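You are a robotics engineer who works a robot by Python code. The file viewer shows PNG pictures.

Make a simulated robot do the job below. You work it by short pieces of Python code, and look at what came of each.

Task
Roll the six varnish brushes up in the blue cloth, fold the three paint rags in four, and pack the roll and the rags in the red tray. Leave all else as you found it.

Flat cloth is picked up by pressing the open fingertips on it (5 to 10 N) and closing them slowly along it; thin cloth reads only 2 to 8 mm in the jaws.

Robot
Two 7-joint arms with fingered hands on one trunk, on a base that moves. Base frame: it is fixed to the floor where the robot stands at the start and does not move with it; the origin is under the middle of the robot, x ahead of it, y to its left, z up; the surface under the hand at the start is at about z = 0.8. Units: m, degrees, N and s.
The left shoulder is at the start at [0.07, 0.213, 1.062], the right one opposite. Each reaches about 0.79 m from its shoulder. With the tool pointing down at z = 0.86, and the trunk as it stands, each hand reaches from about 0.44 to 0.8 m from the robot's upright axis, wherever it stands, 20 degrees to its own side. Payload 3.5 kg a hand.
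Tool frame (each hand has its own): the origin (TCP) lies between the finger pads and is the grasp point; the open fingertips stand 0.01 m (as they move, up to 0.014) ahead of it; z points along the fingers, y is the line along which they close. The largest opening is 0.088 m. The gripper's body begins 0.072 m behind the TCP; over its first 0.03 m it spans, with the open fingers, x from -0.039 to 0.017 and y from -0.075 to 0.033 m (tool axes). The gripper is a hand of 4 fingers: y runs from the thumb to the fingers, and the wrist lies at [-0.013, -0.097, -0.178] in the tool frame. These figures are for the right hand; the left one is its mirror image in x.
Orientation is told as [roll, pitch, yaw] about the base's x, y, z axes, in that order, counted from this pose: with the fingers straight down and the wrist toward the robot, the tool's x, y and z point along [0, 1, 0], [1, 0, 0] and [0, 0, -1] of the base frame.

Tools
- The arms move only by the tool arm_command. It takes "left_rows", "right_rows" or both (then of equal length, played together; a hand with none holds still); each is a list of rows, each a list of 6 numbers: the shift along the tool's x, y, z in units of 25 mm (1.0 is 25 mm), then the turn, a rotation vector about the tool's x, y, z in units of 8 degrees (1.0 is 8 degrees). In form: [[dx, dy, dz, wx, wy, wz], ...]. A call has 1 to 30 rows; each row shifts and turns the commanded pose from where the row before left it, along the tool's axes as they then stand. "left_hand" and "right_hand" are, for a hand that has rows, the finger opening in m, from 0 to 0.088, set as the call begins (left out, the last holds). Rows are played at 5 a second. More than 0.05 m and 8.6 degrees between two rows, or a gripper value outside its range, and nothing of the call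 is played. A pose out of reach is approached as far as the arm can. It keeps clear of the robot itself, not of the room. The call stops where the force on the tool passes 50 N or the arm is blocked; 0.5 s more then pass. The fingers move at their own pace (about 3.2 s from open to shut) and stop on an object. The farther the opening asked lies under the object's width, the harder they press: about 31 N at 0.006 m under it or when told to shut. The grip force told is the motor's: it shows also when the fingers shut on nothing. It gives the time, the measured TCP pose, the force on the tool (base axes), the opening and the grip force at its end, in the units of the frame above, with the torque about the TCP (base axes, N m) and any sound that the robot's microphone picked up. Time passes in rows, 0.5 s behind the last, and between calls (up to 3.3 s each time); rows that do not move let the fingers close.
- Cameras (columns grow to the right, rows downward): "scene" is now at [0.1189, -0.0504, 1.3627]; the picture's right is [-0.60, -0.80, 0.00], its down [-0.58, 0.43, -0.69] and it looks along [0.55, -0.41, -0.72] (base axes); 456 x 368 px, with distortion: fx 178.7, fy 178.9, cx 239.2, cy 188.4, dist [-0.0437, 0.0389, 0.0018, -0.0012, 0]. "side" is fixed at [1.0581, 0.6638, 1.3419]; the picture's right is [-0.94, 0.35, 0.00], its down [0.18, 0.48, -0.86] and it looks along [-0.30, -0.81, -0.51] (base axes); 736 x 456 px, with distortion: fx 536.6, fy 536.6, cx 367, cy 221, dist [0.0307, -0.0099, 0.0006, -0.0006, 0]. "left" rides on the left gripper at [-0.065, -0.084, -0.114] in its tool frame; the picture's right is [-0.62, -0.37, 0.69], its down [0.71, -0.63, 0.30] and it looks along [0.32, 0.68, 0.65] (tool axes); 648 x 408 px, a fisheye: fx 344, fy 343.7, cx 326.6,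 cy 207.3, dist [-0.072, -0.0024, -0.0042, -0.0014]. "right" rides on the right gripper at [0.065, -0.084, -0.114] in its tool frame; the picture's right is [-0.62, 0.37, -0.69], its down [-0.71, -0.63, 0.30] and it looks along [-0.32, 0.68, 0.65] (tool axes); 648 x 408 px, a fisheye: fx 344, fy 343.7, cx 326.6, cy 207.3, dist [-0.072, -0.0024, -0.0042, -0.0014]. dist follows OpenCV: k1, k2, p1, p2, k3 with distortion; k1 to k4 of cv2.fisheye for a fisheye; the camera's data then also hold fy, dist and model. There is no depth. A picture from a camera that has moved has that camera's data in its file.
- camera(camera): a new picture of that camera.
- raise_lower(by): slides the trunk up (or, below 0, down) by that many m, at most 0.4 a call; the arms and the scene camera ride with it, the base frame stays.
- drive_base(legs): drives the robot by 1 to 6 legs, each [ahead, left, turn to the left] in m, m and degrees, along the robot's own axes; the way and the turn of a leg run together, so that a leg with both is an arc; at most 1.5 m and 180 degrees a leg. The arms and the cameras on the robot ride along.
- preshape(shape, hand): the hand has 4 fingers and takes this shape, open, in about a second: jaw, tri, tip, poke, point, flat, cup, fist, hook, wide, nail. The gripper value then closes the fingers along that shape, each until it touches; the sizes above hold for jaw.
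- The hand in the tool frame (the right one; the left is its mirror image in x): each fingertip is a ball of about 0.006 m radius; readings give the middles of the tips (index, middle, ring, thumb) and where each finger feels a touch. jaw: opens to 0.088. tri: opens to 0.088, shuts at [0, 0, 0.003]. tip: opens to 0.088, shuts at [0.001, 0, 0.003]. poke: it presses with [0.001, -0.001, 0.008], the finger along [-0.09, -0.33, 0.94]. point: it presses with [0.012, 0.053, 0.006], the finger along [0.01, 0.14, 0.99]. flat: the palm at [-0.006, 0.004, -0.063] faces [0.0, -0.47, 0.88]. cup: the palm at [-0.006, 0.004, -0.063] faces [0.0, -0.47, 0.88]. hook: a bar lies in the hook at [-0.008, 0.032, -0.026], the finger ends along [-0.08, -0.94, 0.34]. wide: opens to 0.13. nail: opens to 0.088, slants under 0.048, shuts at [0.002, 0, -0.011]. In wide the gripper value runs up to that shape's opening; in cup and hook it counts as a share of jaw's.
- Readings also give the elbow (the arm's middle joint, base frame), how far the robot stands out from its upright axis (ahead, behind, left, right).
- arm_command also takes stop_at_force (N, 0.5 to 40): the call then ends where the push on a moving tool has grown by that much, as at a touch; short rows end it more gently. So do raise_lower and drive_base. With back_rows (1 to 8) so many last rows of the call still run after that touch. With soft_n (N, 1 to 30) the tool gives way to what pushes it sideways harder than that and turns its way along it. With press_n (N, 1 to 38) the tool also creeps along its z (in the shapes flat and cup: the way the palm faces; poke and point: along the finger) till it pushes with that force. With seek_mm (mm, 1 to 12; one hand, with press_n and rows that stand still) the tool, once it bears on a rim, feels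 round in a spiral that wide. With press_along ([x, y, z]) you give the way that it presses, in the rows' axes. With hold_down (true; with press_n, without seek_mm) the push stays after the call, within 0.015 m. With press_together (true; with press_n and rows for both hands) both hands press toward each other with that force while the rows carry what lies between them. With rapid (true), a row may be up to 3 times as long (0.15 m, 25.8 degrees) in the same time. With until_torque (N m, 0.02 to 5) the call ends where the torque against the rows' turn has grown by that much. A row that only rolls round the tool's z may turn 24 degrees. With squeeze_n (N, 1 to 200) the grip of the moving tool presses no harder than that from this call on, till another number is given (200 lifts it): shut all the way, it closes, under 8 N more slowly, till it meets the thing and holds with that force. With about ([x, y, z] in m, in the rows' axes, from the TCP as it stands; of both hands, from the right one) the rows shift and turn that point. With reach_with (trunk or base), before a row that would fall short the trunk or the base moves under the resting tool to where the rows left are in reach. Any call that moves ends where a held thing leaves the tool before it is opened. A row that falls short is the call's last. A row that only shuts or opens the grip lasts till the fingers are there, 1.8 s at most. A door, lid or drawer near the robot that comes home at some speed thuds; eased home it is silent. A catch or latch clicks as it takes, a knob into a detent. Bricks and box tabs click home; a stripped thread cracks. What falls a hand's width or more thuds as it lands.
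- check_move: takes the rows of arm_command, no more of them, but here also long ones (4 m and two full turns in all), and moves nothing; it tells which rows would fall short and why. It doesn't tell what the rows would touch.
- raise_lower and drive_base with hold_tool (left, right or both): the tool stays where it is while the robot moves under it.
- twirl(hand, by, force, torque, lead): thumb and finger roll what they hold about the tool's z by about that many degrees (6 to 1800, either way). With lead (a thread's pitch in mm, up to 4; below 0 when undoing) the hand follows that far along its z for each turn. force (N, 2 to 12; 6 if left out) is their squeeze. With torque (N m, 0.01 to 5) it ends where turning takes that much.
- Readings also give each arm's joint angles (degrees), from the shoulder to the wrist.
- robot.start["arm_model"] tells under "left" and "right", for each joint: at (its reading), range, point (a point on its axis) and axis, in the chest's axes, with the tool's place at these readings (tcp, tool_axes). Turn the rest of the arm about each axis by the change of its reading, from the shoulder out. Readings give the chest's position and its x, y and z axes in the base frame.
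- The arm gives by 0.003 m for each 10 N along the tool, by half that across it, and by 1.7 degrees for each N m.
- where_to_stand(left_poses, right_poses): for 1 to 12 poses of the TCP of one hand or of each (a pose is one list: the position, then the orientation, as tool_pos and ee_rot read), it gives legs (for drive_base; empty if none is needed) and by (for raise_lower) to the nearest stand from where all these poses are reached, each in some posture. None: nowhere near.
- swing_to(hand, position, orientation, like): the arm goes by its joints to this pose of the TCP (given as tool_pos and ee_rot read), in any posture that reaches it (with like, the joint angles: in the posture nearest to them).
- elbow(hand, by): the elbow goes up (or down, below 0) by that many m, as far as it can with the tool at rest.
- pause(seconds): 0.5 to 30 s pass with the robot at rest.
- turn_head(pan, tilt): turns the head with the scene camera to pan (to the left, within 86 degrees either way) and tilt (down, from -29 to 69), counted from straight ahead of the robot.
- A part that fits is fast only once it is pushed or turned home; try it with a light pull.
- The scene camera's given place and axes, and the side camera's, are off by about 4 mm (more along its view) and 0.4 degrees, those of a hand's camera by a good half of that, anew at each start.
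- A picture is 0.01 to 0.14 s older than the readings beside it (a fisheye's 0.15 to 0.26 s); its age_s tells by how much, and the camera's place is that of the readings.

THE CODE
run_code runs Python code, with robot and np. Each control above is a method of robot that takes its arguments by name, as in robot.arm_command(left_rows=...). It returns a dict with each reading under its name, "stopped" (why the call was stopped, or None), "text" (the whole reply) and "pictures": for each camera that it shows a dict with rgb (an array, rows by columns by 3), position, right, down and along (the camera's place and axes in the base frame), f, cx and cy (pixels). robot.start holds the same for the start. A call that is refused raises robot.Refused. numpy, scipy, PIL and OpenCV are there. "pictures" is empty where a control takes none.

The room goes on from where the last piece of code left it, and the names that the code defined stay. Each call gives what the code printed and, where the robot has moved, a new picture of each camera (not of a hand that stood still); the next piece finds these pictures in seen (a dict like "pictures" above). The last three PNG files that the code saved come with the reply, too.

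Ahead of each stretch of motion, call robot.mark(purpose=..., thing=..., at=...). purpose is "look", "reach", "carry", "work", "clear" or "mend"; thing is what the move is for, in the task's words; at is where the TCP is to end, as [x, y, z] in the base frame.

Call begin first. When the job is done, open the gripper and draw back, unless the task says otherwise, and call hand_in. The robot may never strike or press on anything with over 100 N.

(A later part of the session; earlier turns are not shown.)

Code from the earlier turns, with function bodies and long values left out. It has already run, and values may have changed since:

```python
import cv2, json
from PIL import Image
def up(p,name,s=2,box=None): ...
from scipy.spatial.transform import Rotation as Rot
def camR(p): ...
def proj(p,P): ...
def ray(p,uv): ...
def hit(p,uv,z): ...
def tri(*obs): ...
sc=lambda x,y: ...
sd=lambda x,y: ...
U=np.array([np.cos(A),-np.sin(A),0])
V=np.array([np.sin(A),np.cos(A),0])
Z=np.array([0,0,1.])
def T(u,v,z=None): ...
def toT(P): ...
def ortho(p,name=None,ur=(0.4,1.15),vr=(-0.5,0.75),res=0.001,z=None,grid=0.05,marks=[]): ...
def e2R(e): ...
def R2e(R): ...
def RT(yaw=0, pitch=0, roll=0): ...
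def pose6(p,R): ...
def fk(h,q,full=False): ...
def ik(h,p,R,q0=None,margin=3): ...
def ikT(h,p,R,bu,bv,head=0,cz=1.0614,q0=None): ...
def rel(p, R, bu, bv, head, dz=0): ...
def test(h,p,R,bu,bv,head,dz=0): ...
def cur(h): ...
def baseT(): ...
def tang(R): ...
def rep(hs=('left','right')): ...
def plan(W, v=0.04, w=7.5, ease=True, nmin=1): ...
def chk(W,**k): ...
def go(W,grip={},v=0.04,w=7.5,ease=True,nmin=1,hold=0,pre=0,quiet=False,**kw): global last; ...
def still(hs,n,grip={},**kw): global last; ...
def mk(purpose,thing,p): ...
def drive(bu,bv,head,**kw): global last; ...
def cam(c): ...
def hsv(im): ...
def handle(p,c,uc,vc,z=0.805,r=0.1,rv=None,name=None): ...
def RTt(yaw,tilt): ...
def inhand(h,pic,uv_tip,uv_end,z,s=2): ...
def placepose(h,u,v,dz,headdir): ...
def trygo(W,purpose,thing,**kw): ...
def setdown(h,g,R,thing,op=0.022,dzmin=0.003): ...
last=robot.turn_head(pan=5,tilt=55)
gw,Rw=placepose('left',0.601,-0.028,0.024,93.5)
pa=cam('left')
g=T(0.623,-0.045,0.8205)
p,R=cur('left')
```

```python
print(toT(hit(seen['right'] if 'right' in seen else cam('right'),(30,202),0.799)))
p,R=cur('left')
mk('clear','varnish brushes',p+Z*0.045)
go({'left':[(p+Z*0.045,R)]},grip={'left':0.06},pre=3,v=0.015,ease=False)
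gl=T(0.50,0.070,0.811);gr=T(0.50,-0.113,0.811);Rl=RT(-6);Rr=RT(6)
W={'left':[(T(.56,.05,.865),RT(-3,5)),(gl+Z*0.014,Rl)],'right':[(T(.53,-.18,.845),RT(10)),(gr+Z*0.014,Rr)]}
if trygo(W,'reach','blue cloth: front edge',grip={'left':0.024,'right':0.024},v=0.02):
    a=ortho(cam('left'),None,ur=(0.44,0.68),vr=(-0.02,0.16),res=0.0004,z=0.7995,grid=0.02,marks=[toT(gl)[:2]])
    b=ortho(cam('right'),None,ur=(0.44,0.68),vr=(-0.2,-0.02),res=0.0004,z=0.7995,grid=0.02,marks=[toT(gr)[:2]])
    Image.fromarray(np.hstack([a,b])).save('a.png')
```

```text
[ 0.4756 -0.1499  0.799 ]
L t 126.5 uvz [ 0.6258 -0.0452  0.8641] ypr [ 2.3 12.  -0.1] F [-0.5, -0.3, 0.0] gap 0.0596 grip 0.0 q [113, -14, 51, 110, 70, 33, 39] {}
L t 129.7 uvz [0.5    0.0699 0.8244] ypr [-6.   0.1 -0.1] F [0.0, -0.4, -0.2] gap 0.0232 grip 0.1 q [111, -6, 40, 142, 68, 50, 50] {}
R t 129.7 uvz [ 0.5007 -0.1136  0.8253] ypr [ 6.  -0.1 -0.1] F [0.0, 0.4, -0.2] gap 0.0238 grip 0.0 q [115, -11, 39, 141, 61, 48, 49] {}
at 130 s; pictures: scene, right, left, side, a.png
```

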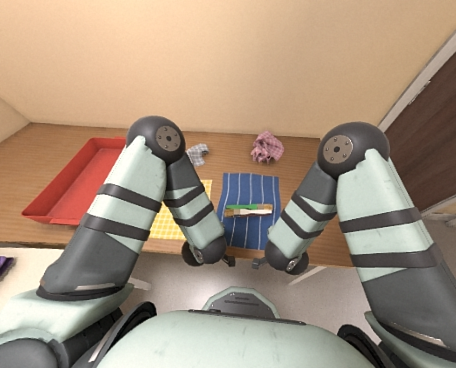

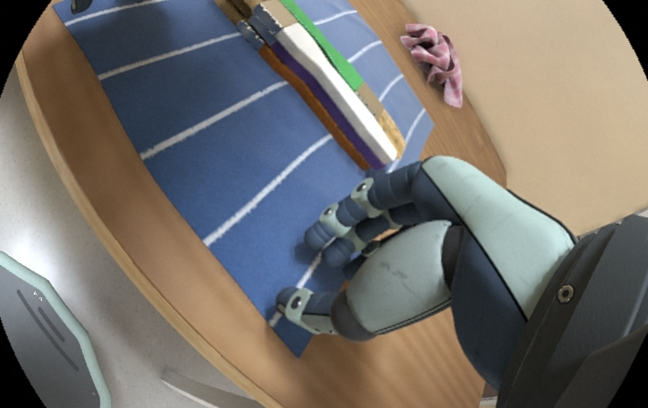

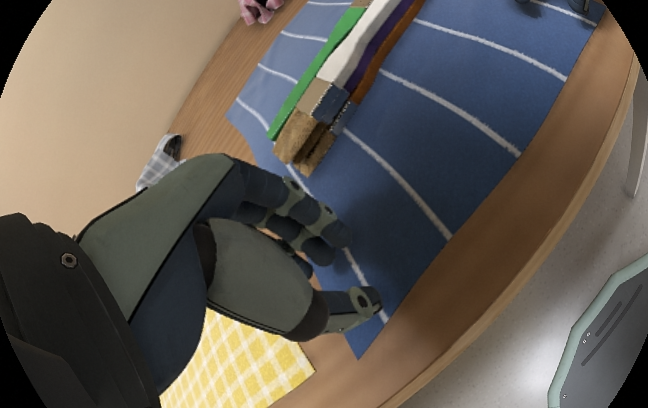

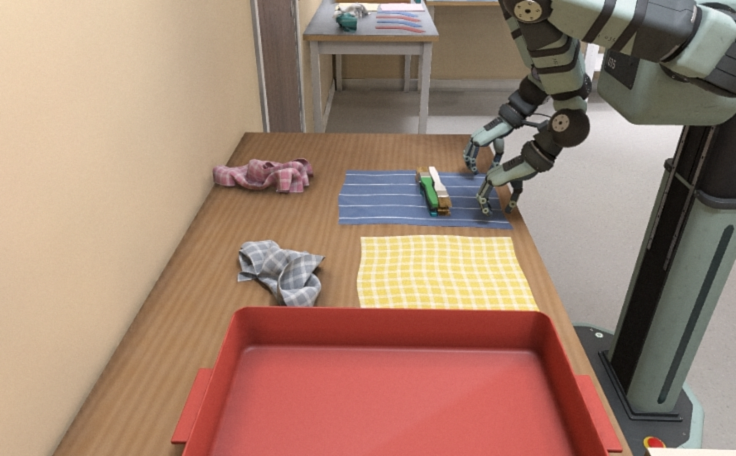

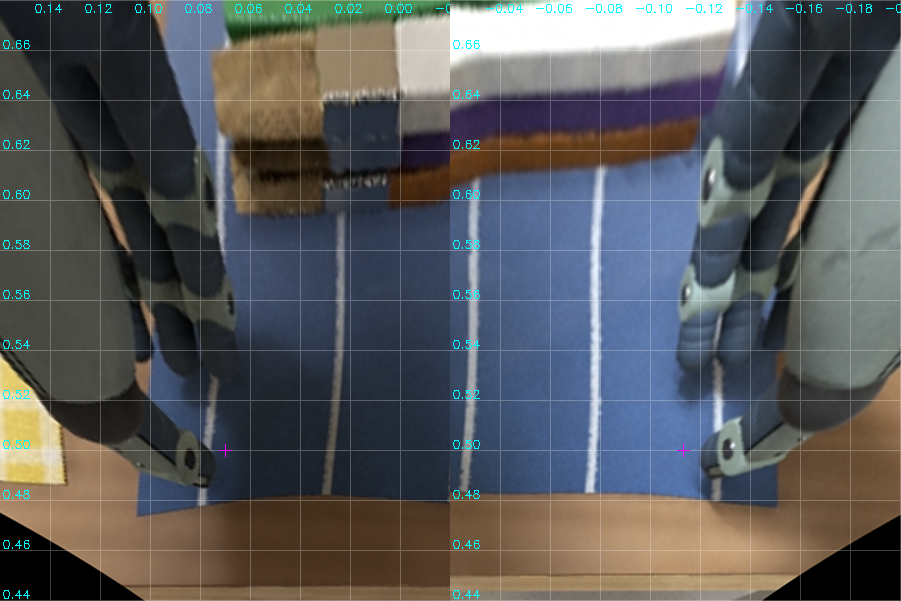

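```python
gl=T(0.503,0.070,0.8115);gr=T(0.5045,-0.113,0.8115)
mk('work','blue cloth: pinch the front edge',gl)
go({'left':[(gl,Rl)],'right':[(gr,Rr)]},v=0.007)
still(['left','right'],4,press_n=6,hold_down=True)
pl,Rl_=cur('left');pr,Rr_=cur('right')
go({'left':[(pl+U*0.008,Rl_)],'right':[(pr+U*0.008,Rr_)]},grip={'left':0,'right':0},nmin=4,hold=3,ease=False,press_n=6,squeeze_n=20)
print(last['left_fingertips'],last['right_fingertips'])
Image.fromarray(np.vstack([cv2.resize(cam(c)['rgb'],None,fx=1.6,fy=1.6,interpolation=cv2.INTER_CUBIC) for c in ('left','right')])).save('a.png')
```

```text
L t 130.8 uvz [0.5029 0.0698 0.8119] ypr [-6.   0.1 -0.1] F [-0.2, -0.2, -0.3] gap 0.0232 grip 0.0 q [108, -4, 39, 140, 68, 52, 48] {}
R t 130.8 uvz [ 0.5044 -0.1128  0.8117] ypr [ 6.  -0.1 -0.1] F [-0.1, 0.7, 0.1] gap 0.0238 grip 0.1 q [112, -11, 37, 138, 60, 49, 46] {}
L t 131.7 uvz [0.5028 0.0697 0.8088] ypr [-6.1  0.2 -0.1] F [0.3, 0.1, 6.9] gap 0.0236 grip 0.1 q [107, -4, 39, 139, 68, 52, 47] {}
R t 131.7 uvz [ 0.5044 -0.1128  0.81  ] ypr [ 6.   0.3 -0.1] F [0.5, 0.4, 7.3] gap 0.024 grip 0.0 q [112, -11, 37, 138, 60, 50, 47] {'right_touch': [None, None, None, [0.0035, -0.0206, 0.0098]]}
L t 133.6 uvz [0.5104 0.0692 0.8091] ypr [-6.   0.1 -0.2] F [-1.0, -1.5, 3.5] gap 0.0 grip 19.8 q [108, -2, 39, 138, 65, 52, 41] {}
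R t 133.6 uvz [ 0.5121 -0.1126  0.8108] ypr [ 6.   0.2 -0.1] F [-0.7, 0.7, 8.3] gap 0.0 grip 19.8 q [112, -8, 37, 136, 58, 49, 42] {}
[[-0.0054, 0.0017, 0.0044], [0.0108, 0.0011, 0.0034], [0.0233, -0.001, 0.0001], [0.002, -0.0051, 0.0023]] [[0.0053, -0.001, 0.002], [-0.0082, 0.0017, 0.004], [-0.0233, -0.0007, 0.0004], [-0.0006, -0.0038, 0.0023]]
at 134 s; pictures: scene, right, left, side, a.png
```

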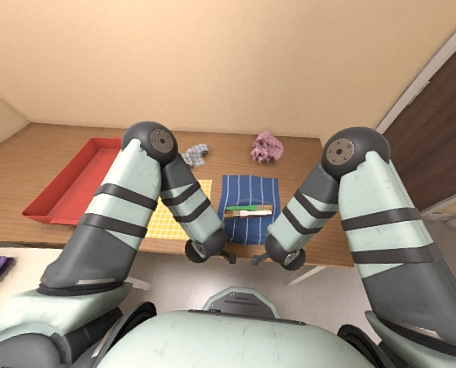

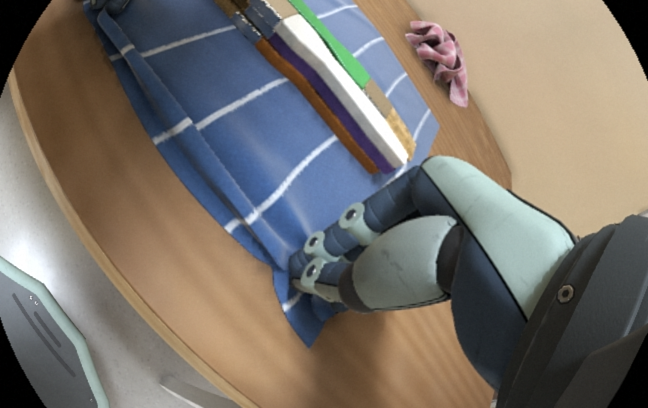

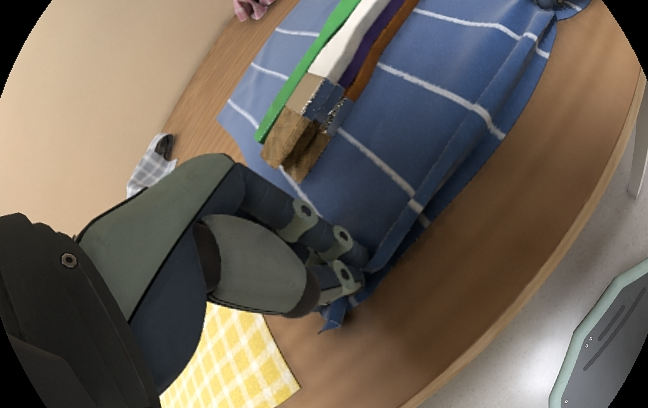

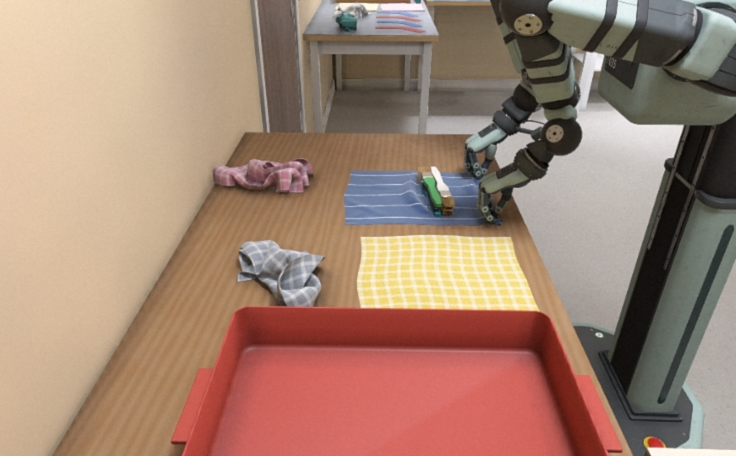

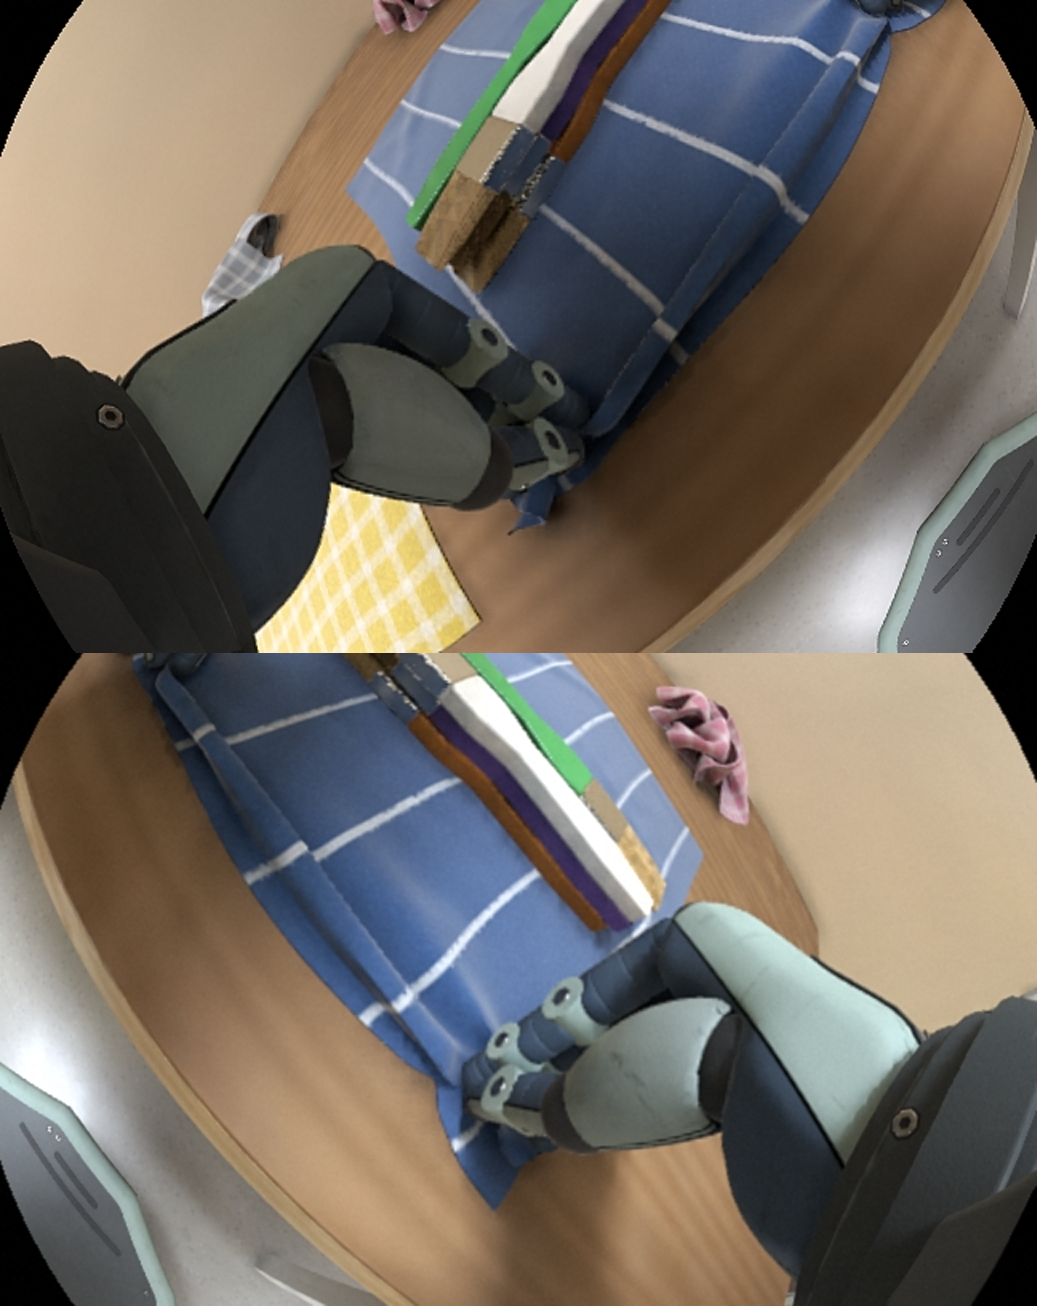

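```python
def arc(uc,zc,r,a,v): return T(uc-r*np.cos(np.radians(a)),v,zc+r*np.sin(np.radians(a)))
W={'left':[],'right':[]}
for a,pt in [(25,-3),(55,-12),(85,-25)]:
    W['left'].append((arc(0.586,0.808,0.074,a,0.069),RT(-6,pt)))
    W['right'].append((arc(0.603,0.809,0.089,a,-0.1126),RT(6,pt)))
def both(name='a.png',s=1.6):
    Image.fromarray(np.vstack([cv2.resize(cam(c)['rgb'],None,fx=s,fy=s,interpolation=cv2.INTER_CUBIC) for c in ('left','right')])).save(name)
if trygo(W,'work','blue cloth: turn the front edge over the brushes',v=0.016,w=4):
    up(cam('side'),'b.png',5,(330,90,530,240))
```

```text
L t 136.1 uvz [0.5804 0.0691 0.8798] ypr [ -5.9 -25.3   0.4] F [-0.2, -0.2, -0.8] gap 0.0 grip 2.9 q [121, 18, 48, 115, 50, -3, -5] {}
R t 136.1 uvz [ 0.5955 -0.1125  0.8946] ypr [  6.2 -25.1   0.4] F [0.0, 0.7, -0.2] gap 0.0 grip 19.9 q [126, 12, 43, 111, 42, -9, -4] {}
at 136 s; pictures: scene, right, left, side, b.png
```

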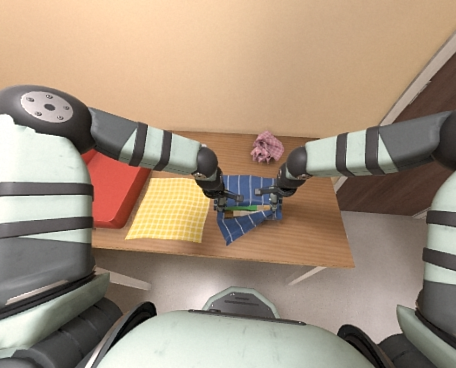

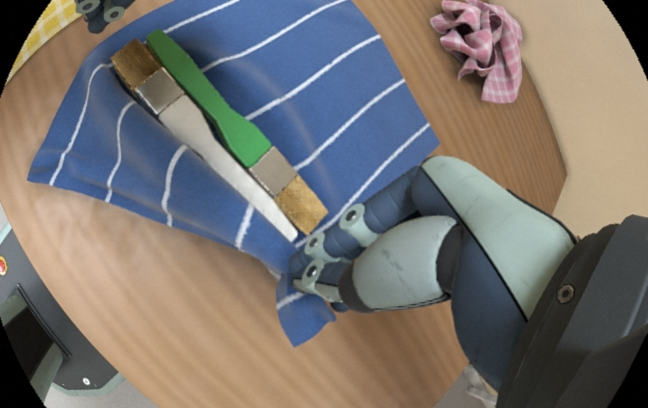

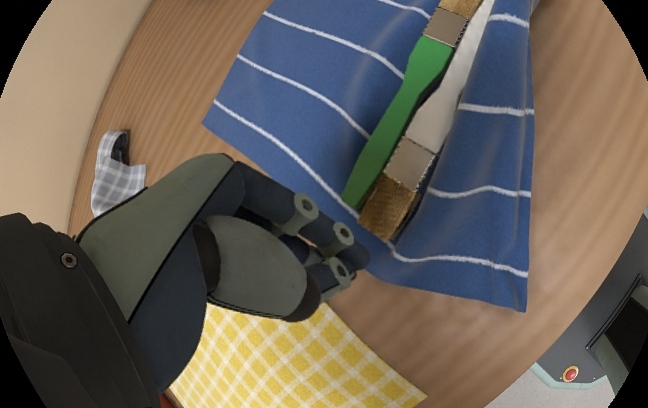

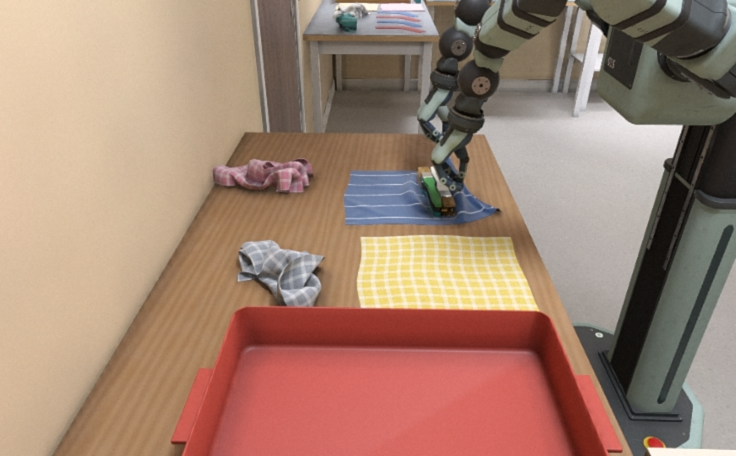

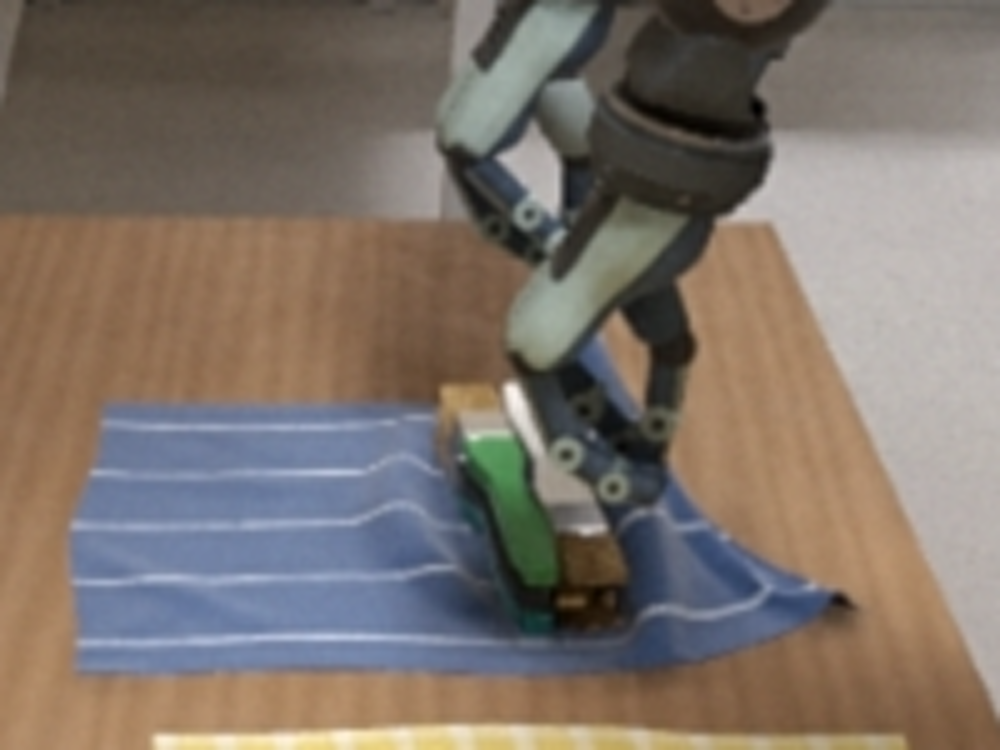

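```python
pl,pr,ps=seen['left'],seen['right'],seen['side']
for a,b in [((526,311),(27,181)),((528,275),(51,185)),((531,195),(108,201)),((534,112),(168,225))]:
    X,e=tri((pl,a),(pr,b));print(toT(X),np.round(e,4))
X,e=tri((pl,(526,311)),(pr,(27,181)),(ps,(500.5,211)));print(toT(X),e)
both()
```

```text
[0.4753 0.0464 0.7704] [0.0009 0.0009]
[0.4942 0.0263 0.7705] [0.0015 0.0015]
[ 0.5296 -0.018   0.7726] [0.0016 0.0016]
[ 0.5584 -0.0616  0.7987] [0.0007 0.0007]
[0.4858 0.0383 0.7998] [np.float64(0.004247870154954459), np.float64(0.0026957559372854357), np.float64(0.003028132923338614)]
at 136 s; pictures: a.png
```

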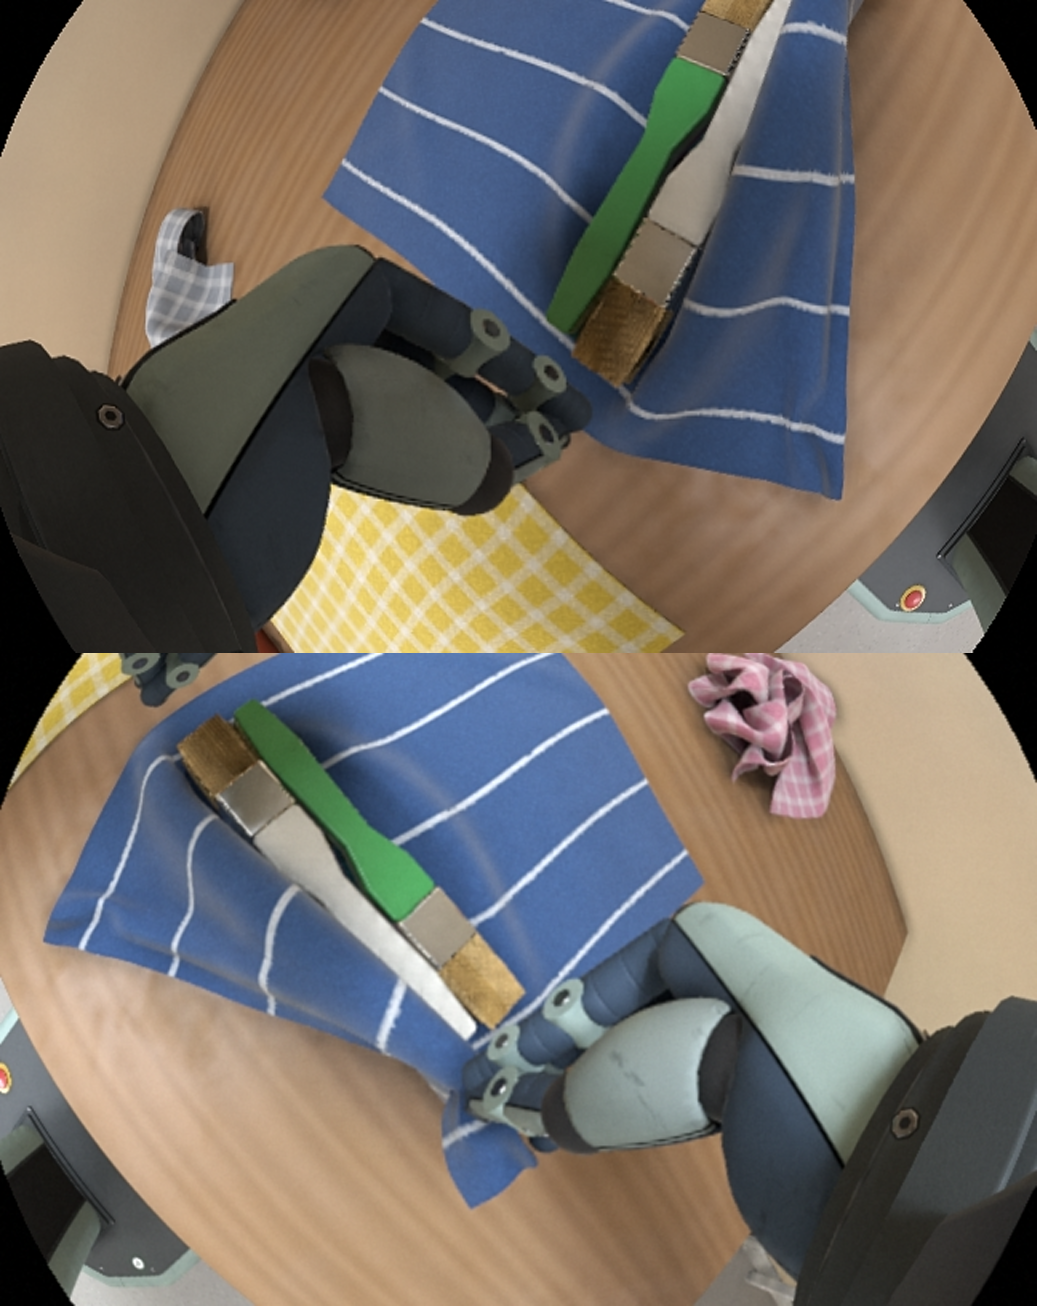

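```python
a=ortho(pl,None,ur=(0.44,0.72),vr=(-0.12,0.16),res=0.0005,z=0.801,grid=0.02)
b=ortho(pr,None,ur=(0.44,0.72),vr=(-0.12,0.16),res=0.0005,z=0.801,grid=0.02)
c=ortho(seen['scene'],None,ur=(0.44,0.72),vr=(-0.12,0.16),res=0.0005,z=0.801,grid=0.02)
d=ortho(ps,None,ur=(0.44,0.72),vr=(-0.12,0.16),res=0.0005,z=0.801,grid=0.02)
Image.fromarray(np.vstack([np.hstack([a,b]),np.hstack([c,d])])).save('a.png')
```

```text
at 136 s; pictures: a.png
```

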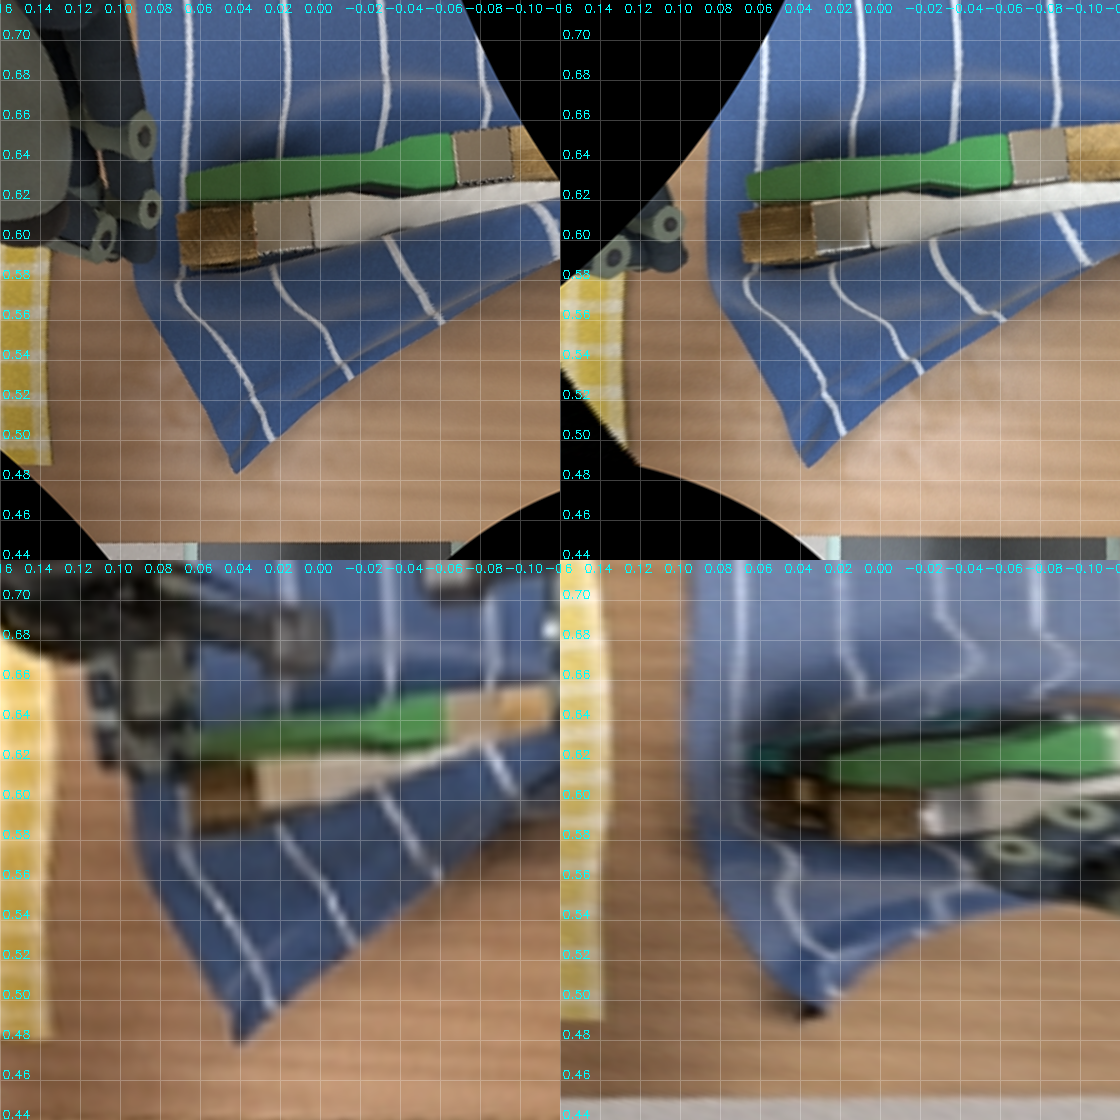

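```python
def pinch(G,op,follow=0.5,press=7,thing='cloth',sq=25):
    # G: hand -> (p,R) at the surface. press, then close while the tool follows along y by follow*op (+: fingers stay, -: thumb stays)
    hs=list(G)
    go({h:[G[h]] for h in hs},v=0.007,quiet=True)
    still(hs,4,press_n=press,hold_down=True)
    n=max(2,int(round((op+0.008)/0.0275*5)))
    W={}
    for h in hs:
        p,R=cur(h);f=follow[h] if isinstance(follow,dict) else follow
        W[h]=[(p+R[:,1]*f*(op+0.006),R)]
    go(W,grip={h:0 for h in hs},nmin=n,hold=2,ease=False,press_n=press,squeeze_n=sq)
    for h in hs: print(h,last[h+'_fingertips'])
Rl=RT(-52);gl=T(0.517,0.020,0.8115)
pr_,Rr=cur('right')
W={'left':[(T(.53,.05,.865),RT(-30,-10)),(gl+Z*0.025,Rl)],'right':[(arc(0.603,0.809,0.087,72,-0.1115),RT(6,-20)),(arc(0.603,0.809,0.085,60,-0.110),RT(6,-15))]}
if trygo(W,'mend','blue cloth: front left corner',grip={'left':0.038},v=0.02,w=6):
    ortho(cam('left'),'a.png',ur=(0.44,0.66),vr=(-0.12,0.12),res=0.0004,z=0.801,grid=0.02,marks=[toT(gl)[:2],toT(gl-Rl[:,1]*0.025)[:2],toT(gl+Rl[:,1]*0.025)[:2]])
```

```text
L t 138.5 uvz [0.5167 0.0205 0.8372] ypr [-51.9   0.2   0.2] F [-0.3, -0.1, -0.2] gap 0.0368 grip 0.2 q [108, 31, 45, 134, 20, 34, -62] {}
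R t 138.5 uvz [ 0.5606 -0.1102  0.8831] ypr [  5.8 -15.2  -0.4] F [-0.2, 0.2, -0.3] gap 0.0 grip 19.9 q [127, 12, 44, 126, 44, 11, 8] {}
at 139 s; pictures: scene, right, left, side, a.png
```

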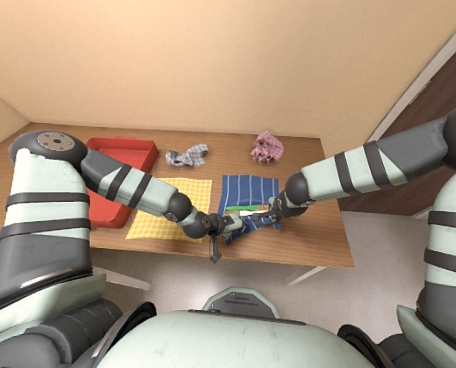

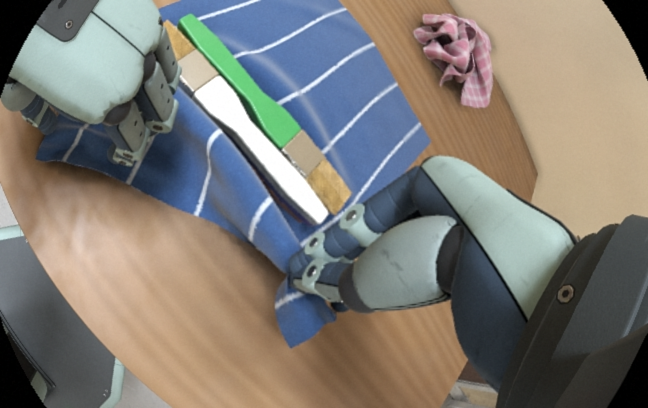

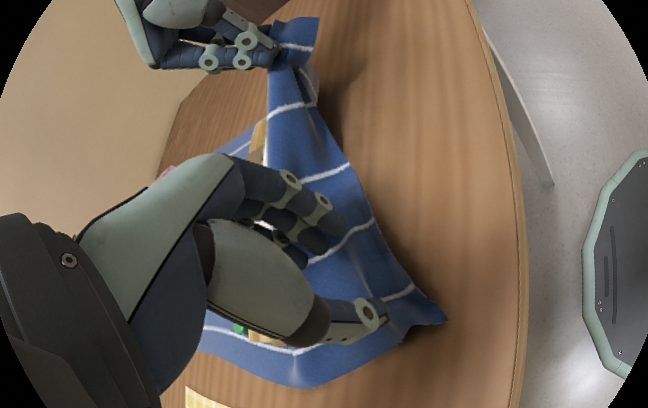

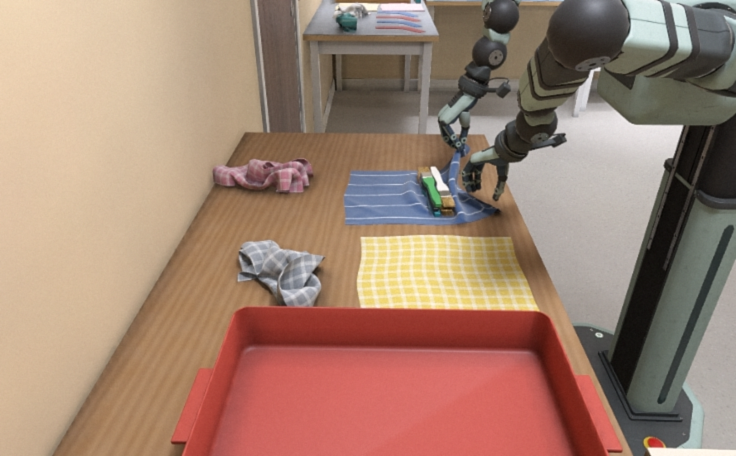

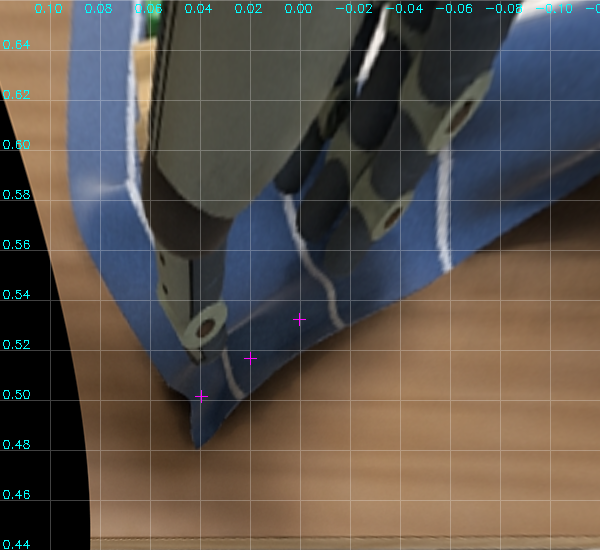

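```python
pinch({'left':(gl+Rl[:,0]*0.002,Rl)},0.038,follow=0.4)
both()
```

```text
L t 141.0 uvz [0.5184 0.0199 0.8082] ypr [-51.8   0.1  -0.2] F [-1.1, -0.7, 5.5] gap 0.0396 grip 0.1 q [101, 32, 44, 130, 16, 36, -69] {}
L t 143.3 uvz [0.5296 0.0069 0.8088] ypr [-51.9  -0.2  -0.3] F [-0.6, 0.9, 5.7] gap 0.0 grip 24.9 q [101, 28, 46, 127, 18, 34, -65] {'left_touch': [None, None, None, [-0.0025, -0.0115, 0.0113]]}
left [[-0.0062, 0.0028, 0.0026], [0.008, -0.0002, 0.0039], [0.0232, -0.0012, 0.0012], [-0.0005, -0.0087, 0.003]]
at 144 s; pictures: scene, left, side, a.png
```

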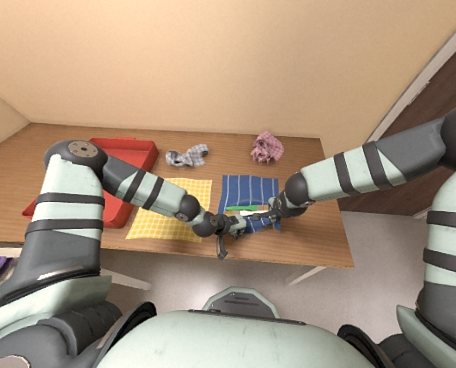

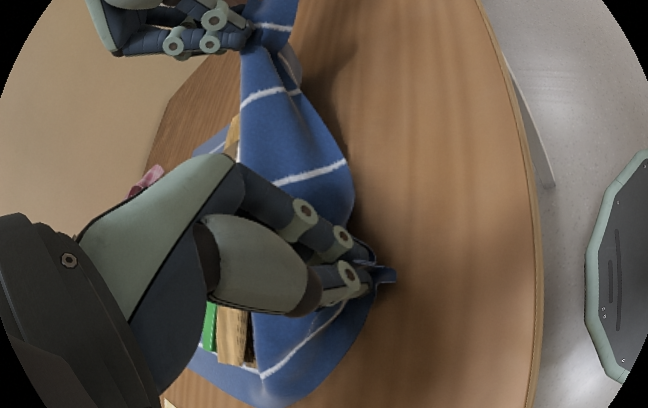

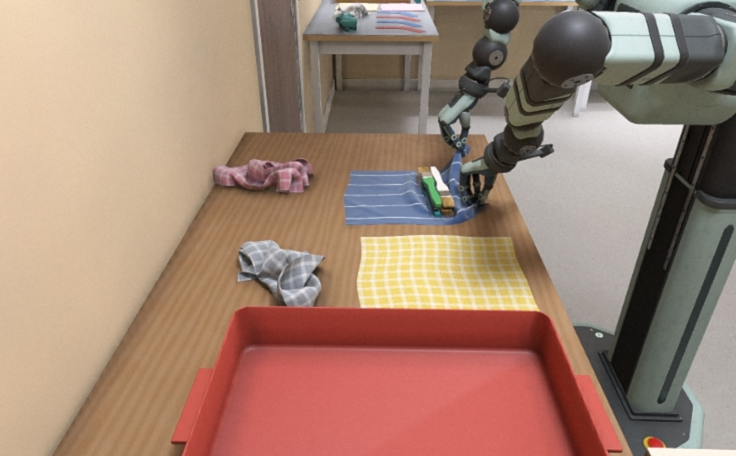

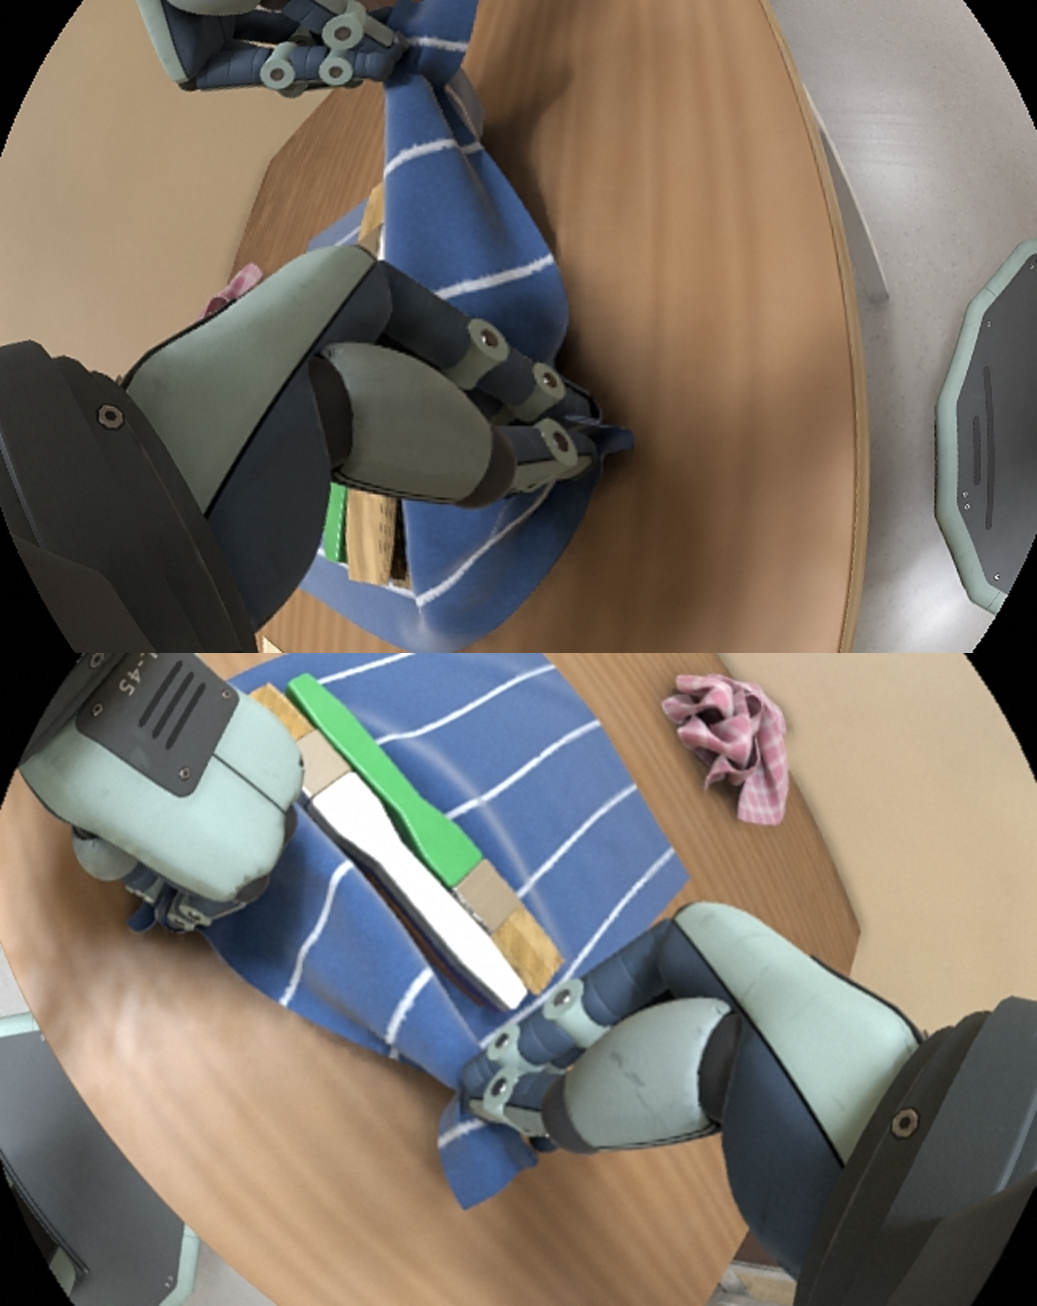

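```python
def RV(th): return Rot.from_rotvec(V*np.radians(th)).as_matrix()
W={'left':[(arc(0.586,0.806,0.080,35,0.022),RV(5)@RT(-60)),(arc(0.586,0.806,0.083,68,0.034),RV(15)@RT(-70)),(arc(0.586,0.835,0.054,110,0.038),RV(28)@RT(-75)),(arc(0.586,0.835,0.055,140,0.038),RV(36)@RT(-75))],
   'right':[(arc(0.603,0.809,0.086,66,-0.109),RT(6,-18)),(arc(0.603,0.809,0.087,80,-0.106),RT(6,-24)),(arc(0.603,0.835,0.059,110,-0.104),RT(6,-34)),(arc(0.603,0.835,0.059,140,-0.104),RT(6,-44))]}
if trygo(W,'work','blue cloth: turn the front edge over the brushes',v=0.014,w=4):
    up(cam('side'),'b.png',5,(330,90,530,240));both()
```

```text
L t 146.6 uvz [0.6277 0.0378 0.8688] ypr [-78.   -8.8 -34.8] F [0.2, 0.0, -1.1] gap 0.0 grip 25.0 q [102, 19, 45, 72, 20, -57, -74] {}
R t 146.6 uvz [ 0.6489 -0.1038  0.8727] ypr [  6.3 -43.8   0.3] F [-0.8, 0.8, 0.8] gap 0.0 grip 20.2 q [113, -1, 36, 73, 44, -43, -19] {}
at 147 s; pictures: scene, right, left, side, b.png, a.png
```

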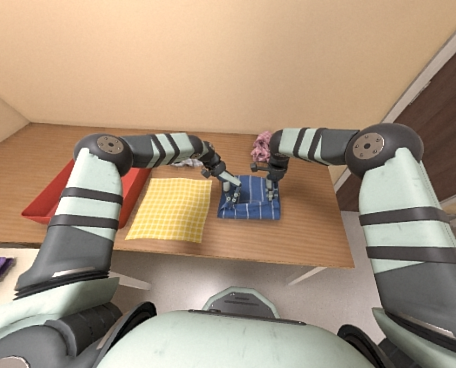

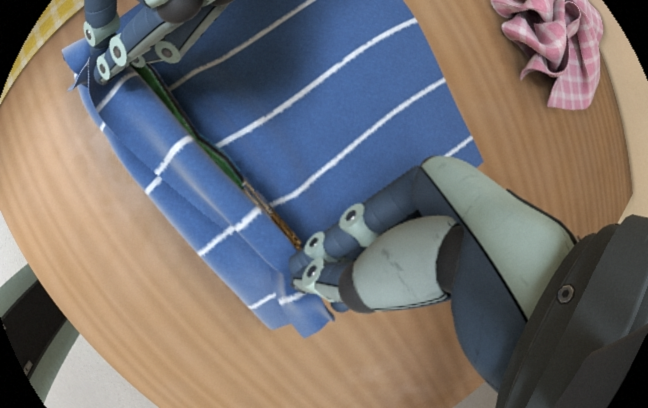

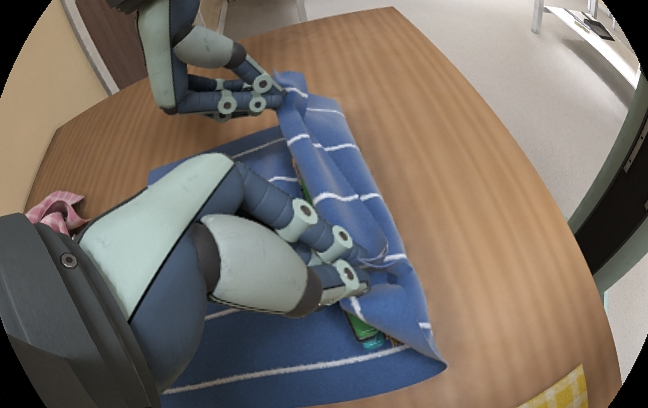

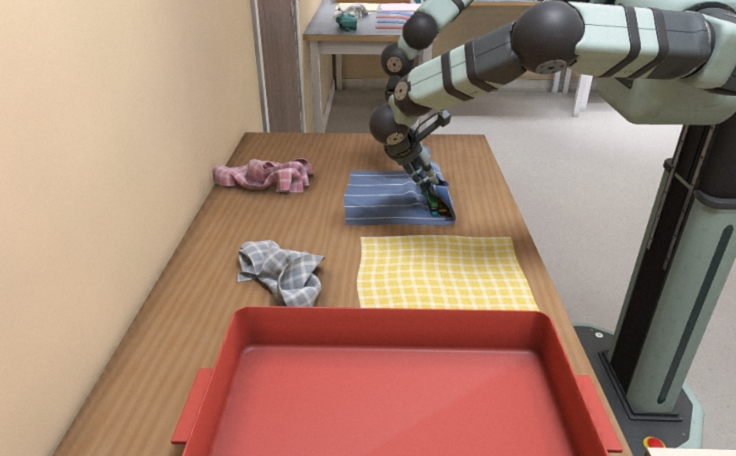

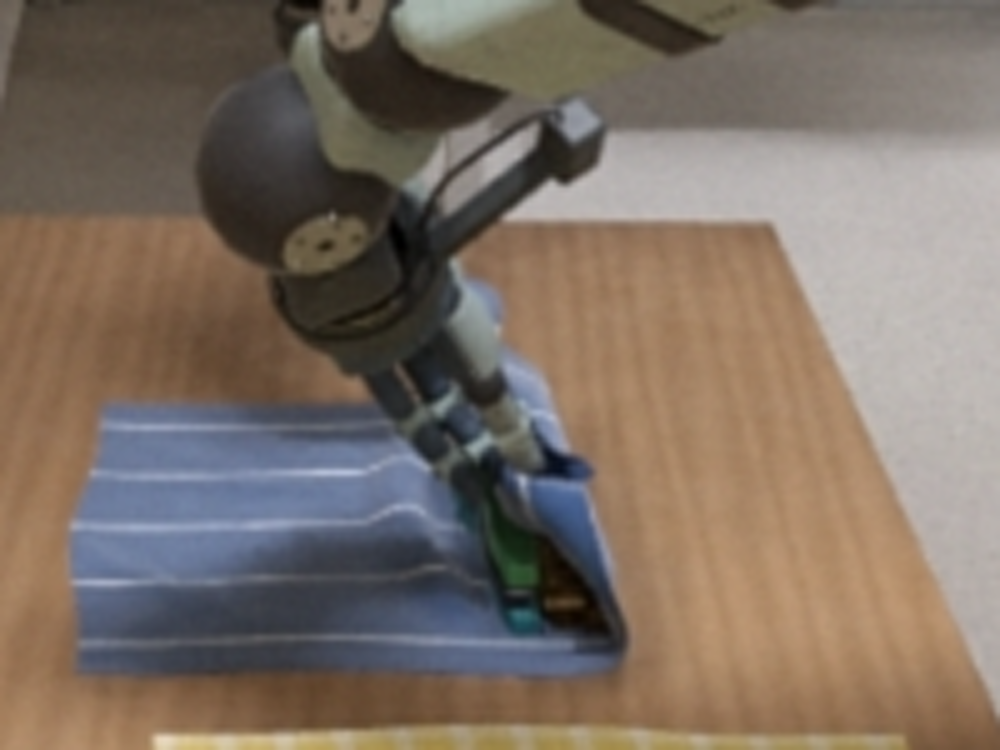

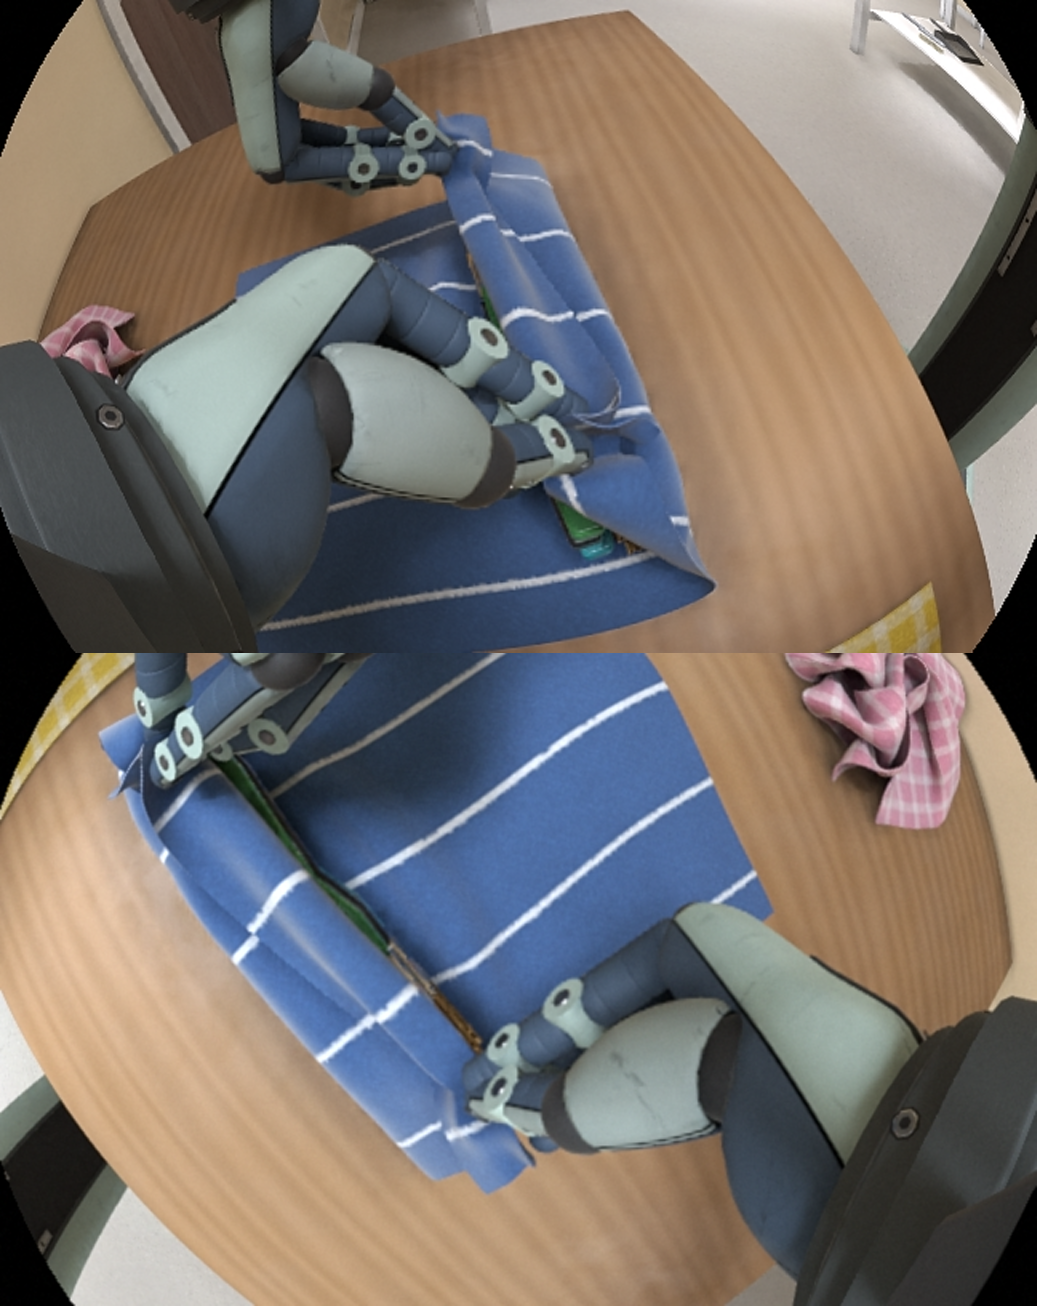

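```python
drive(0.235,-0.028,baseT()[2],hold_tool='both');rep()
W={'left':[(T(0.643,0.038,0.855),RV(55)@RT(-75)),(T(0.652,0.040,0.840),RV(70)@RT(-75))],
   'right':[(T(0.660,-0.104,0.858),RT(6,-60)),(T(0.668,-0.104,0.846),RT(6,-72))]}
if trygo(W,'work','blue cloth: lay the edge over the brushes',v=0.008,w=4,stop_at_force=5):
    up(cam('side'),'b.png',5,(330,90,530,240));both()
```

```text
base [ 0.2372 -0.0287 -0.2   ] None chest z 1.1511
L t 149.0 uvz [0.6268 0.0385 0.8695] ypr [-77.8  -8.7 -34.7] F [0.6, 0.2, -1.0] gap 0.0 grip 25.2 q [106, 29, 48, 96, 24, -42, -74] {}
R t 149.0 uvz [ 0.6479 -0.1038  0.8736] ypr [  6.4 -43.5   0.3] F [-0.4, 0.5, 0.4] gap 0.0 grip 20.1 q [118, 7, 44, 97, 46, -29, -10] {}
L t 151.8 uvz [0.6529 0.04   0.84  ] ypr [-84.7 -14.1 -69.2] F [-0.1, 0.9, -1.7] gap 0.0 grip 25.2 q [84, 11, 42, 49, 8, -89, -53] {}
R t 151.8 uvz [ 0.6692 -0.1042  0.8457] ypr [  5.8 -72.1  -0. ] F [-0.7, 0.8, 0.4] gap 0.0 grip 2.9 q [98, -14, 18, 50, 43, -80, -25] {}
at 152 s; pictures: scene, right, left, side, b.png, a.png
```

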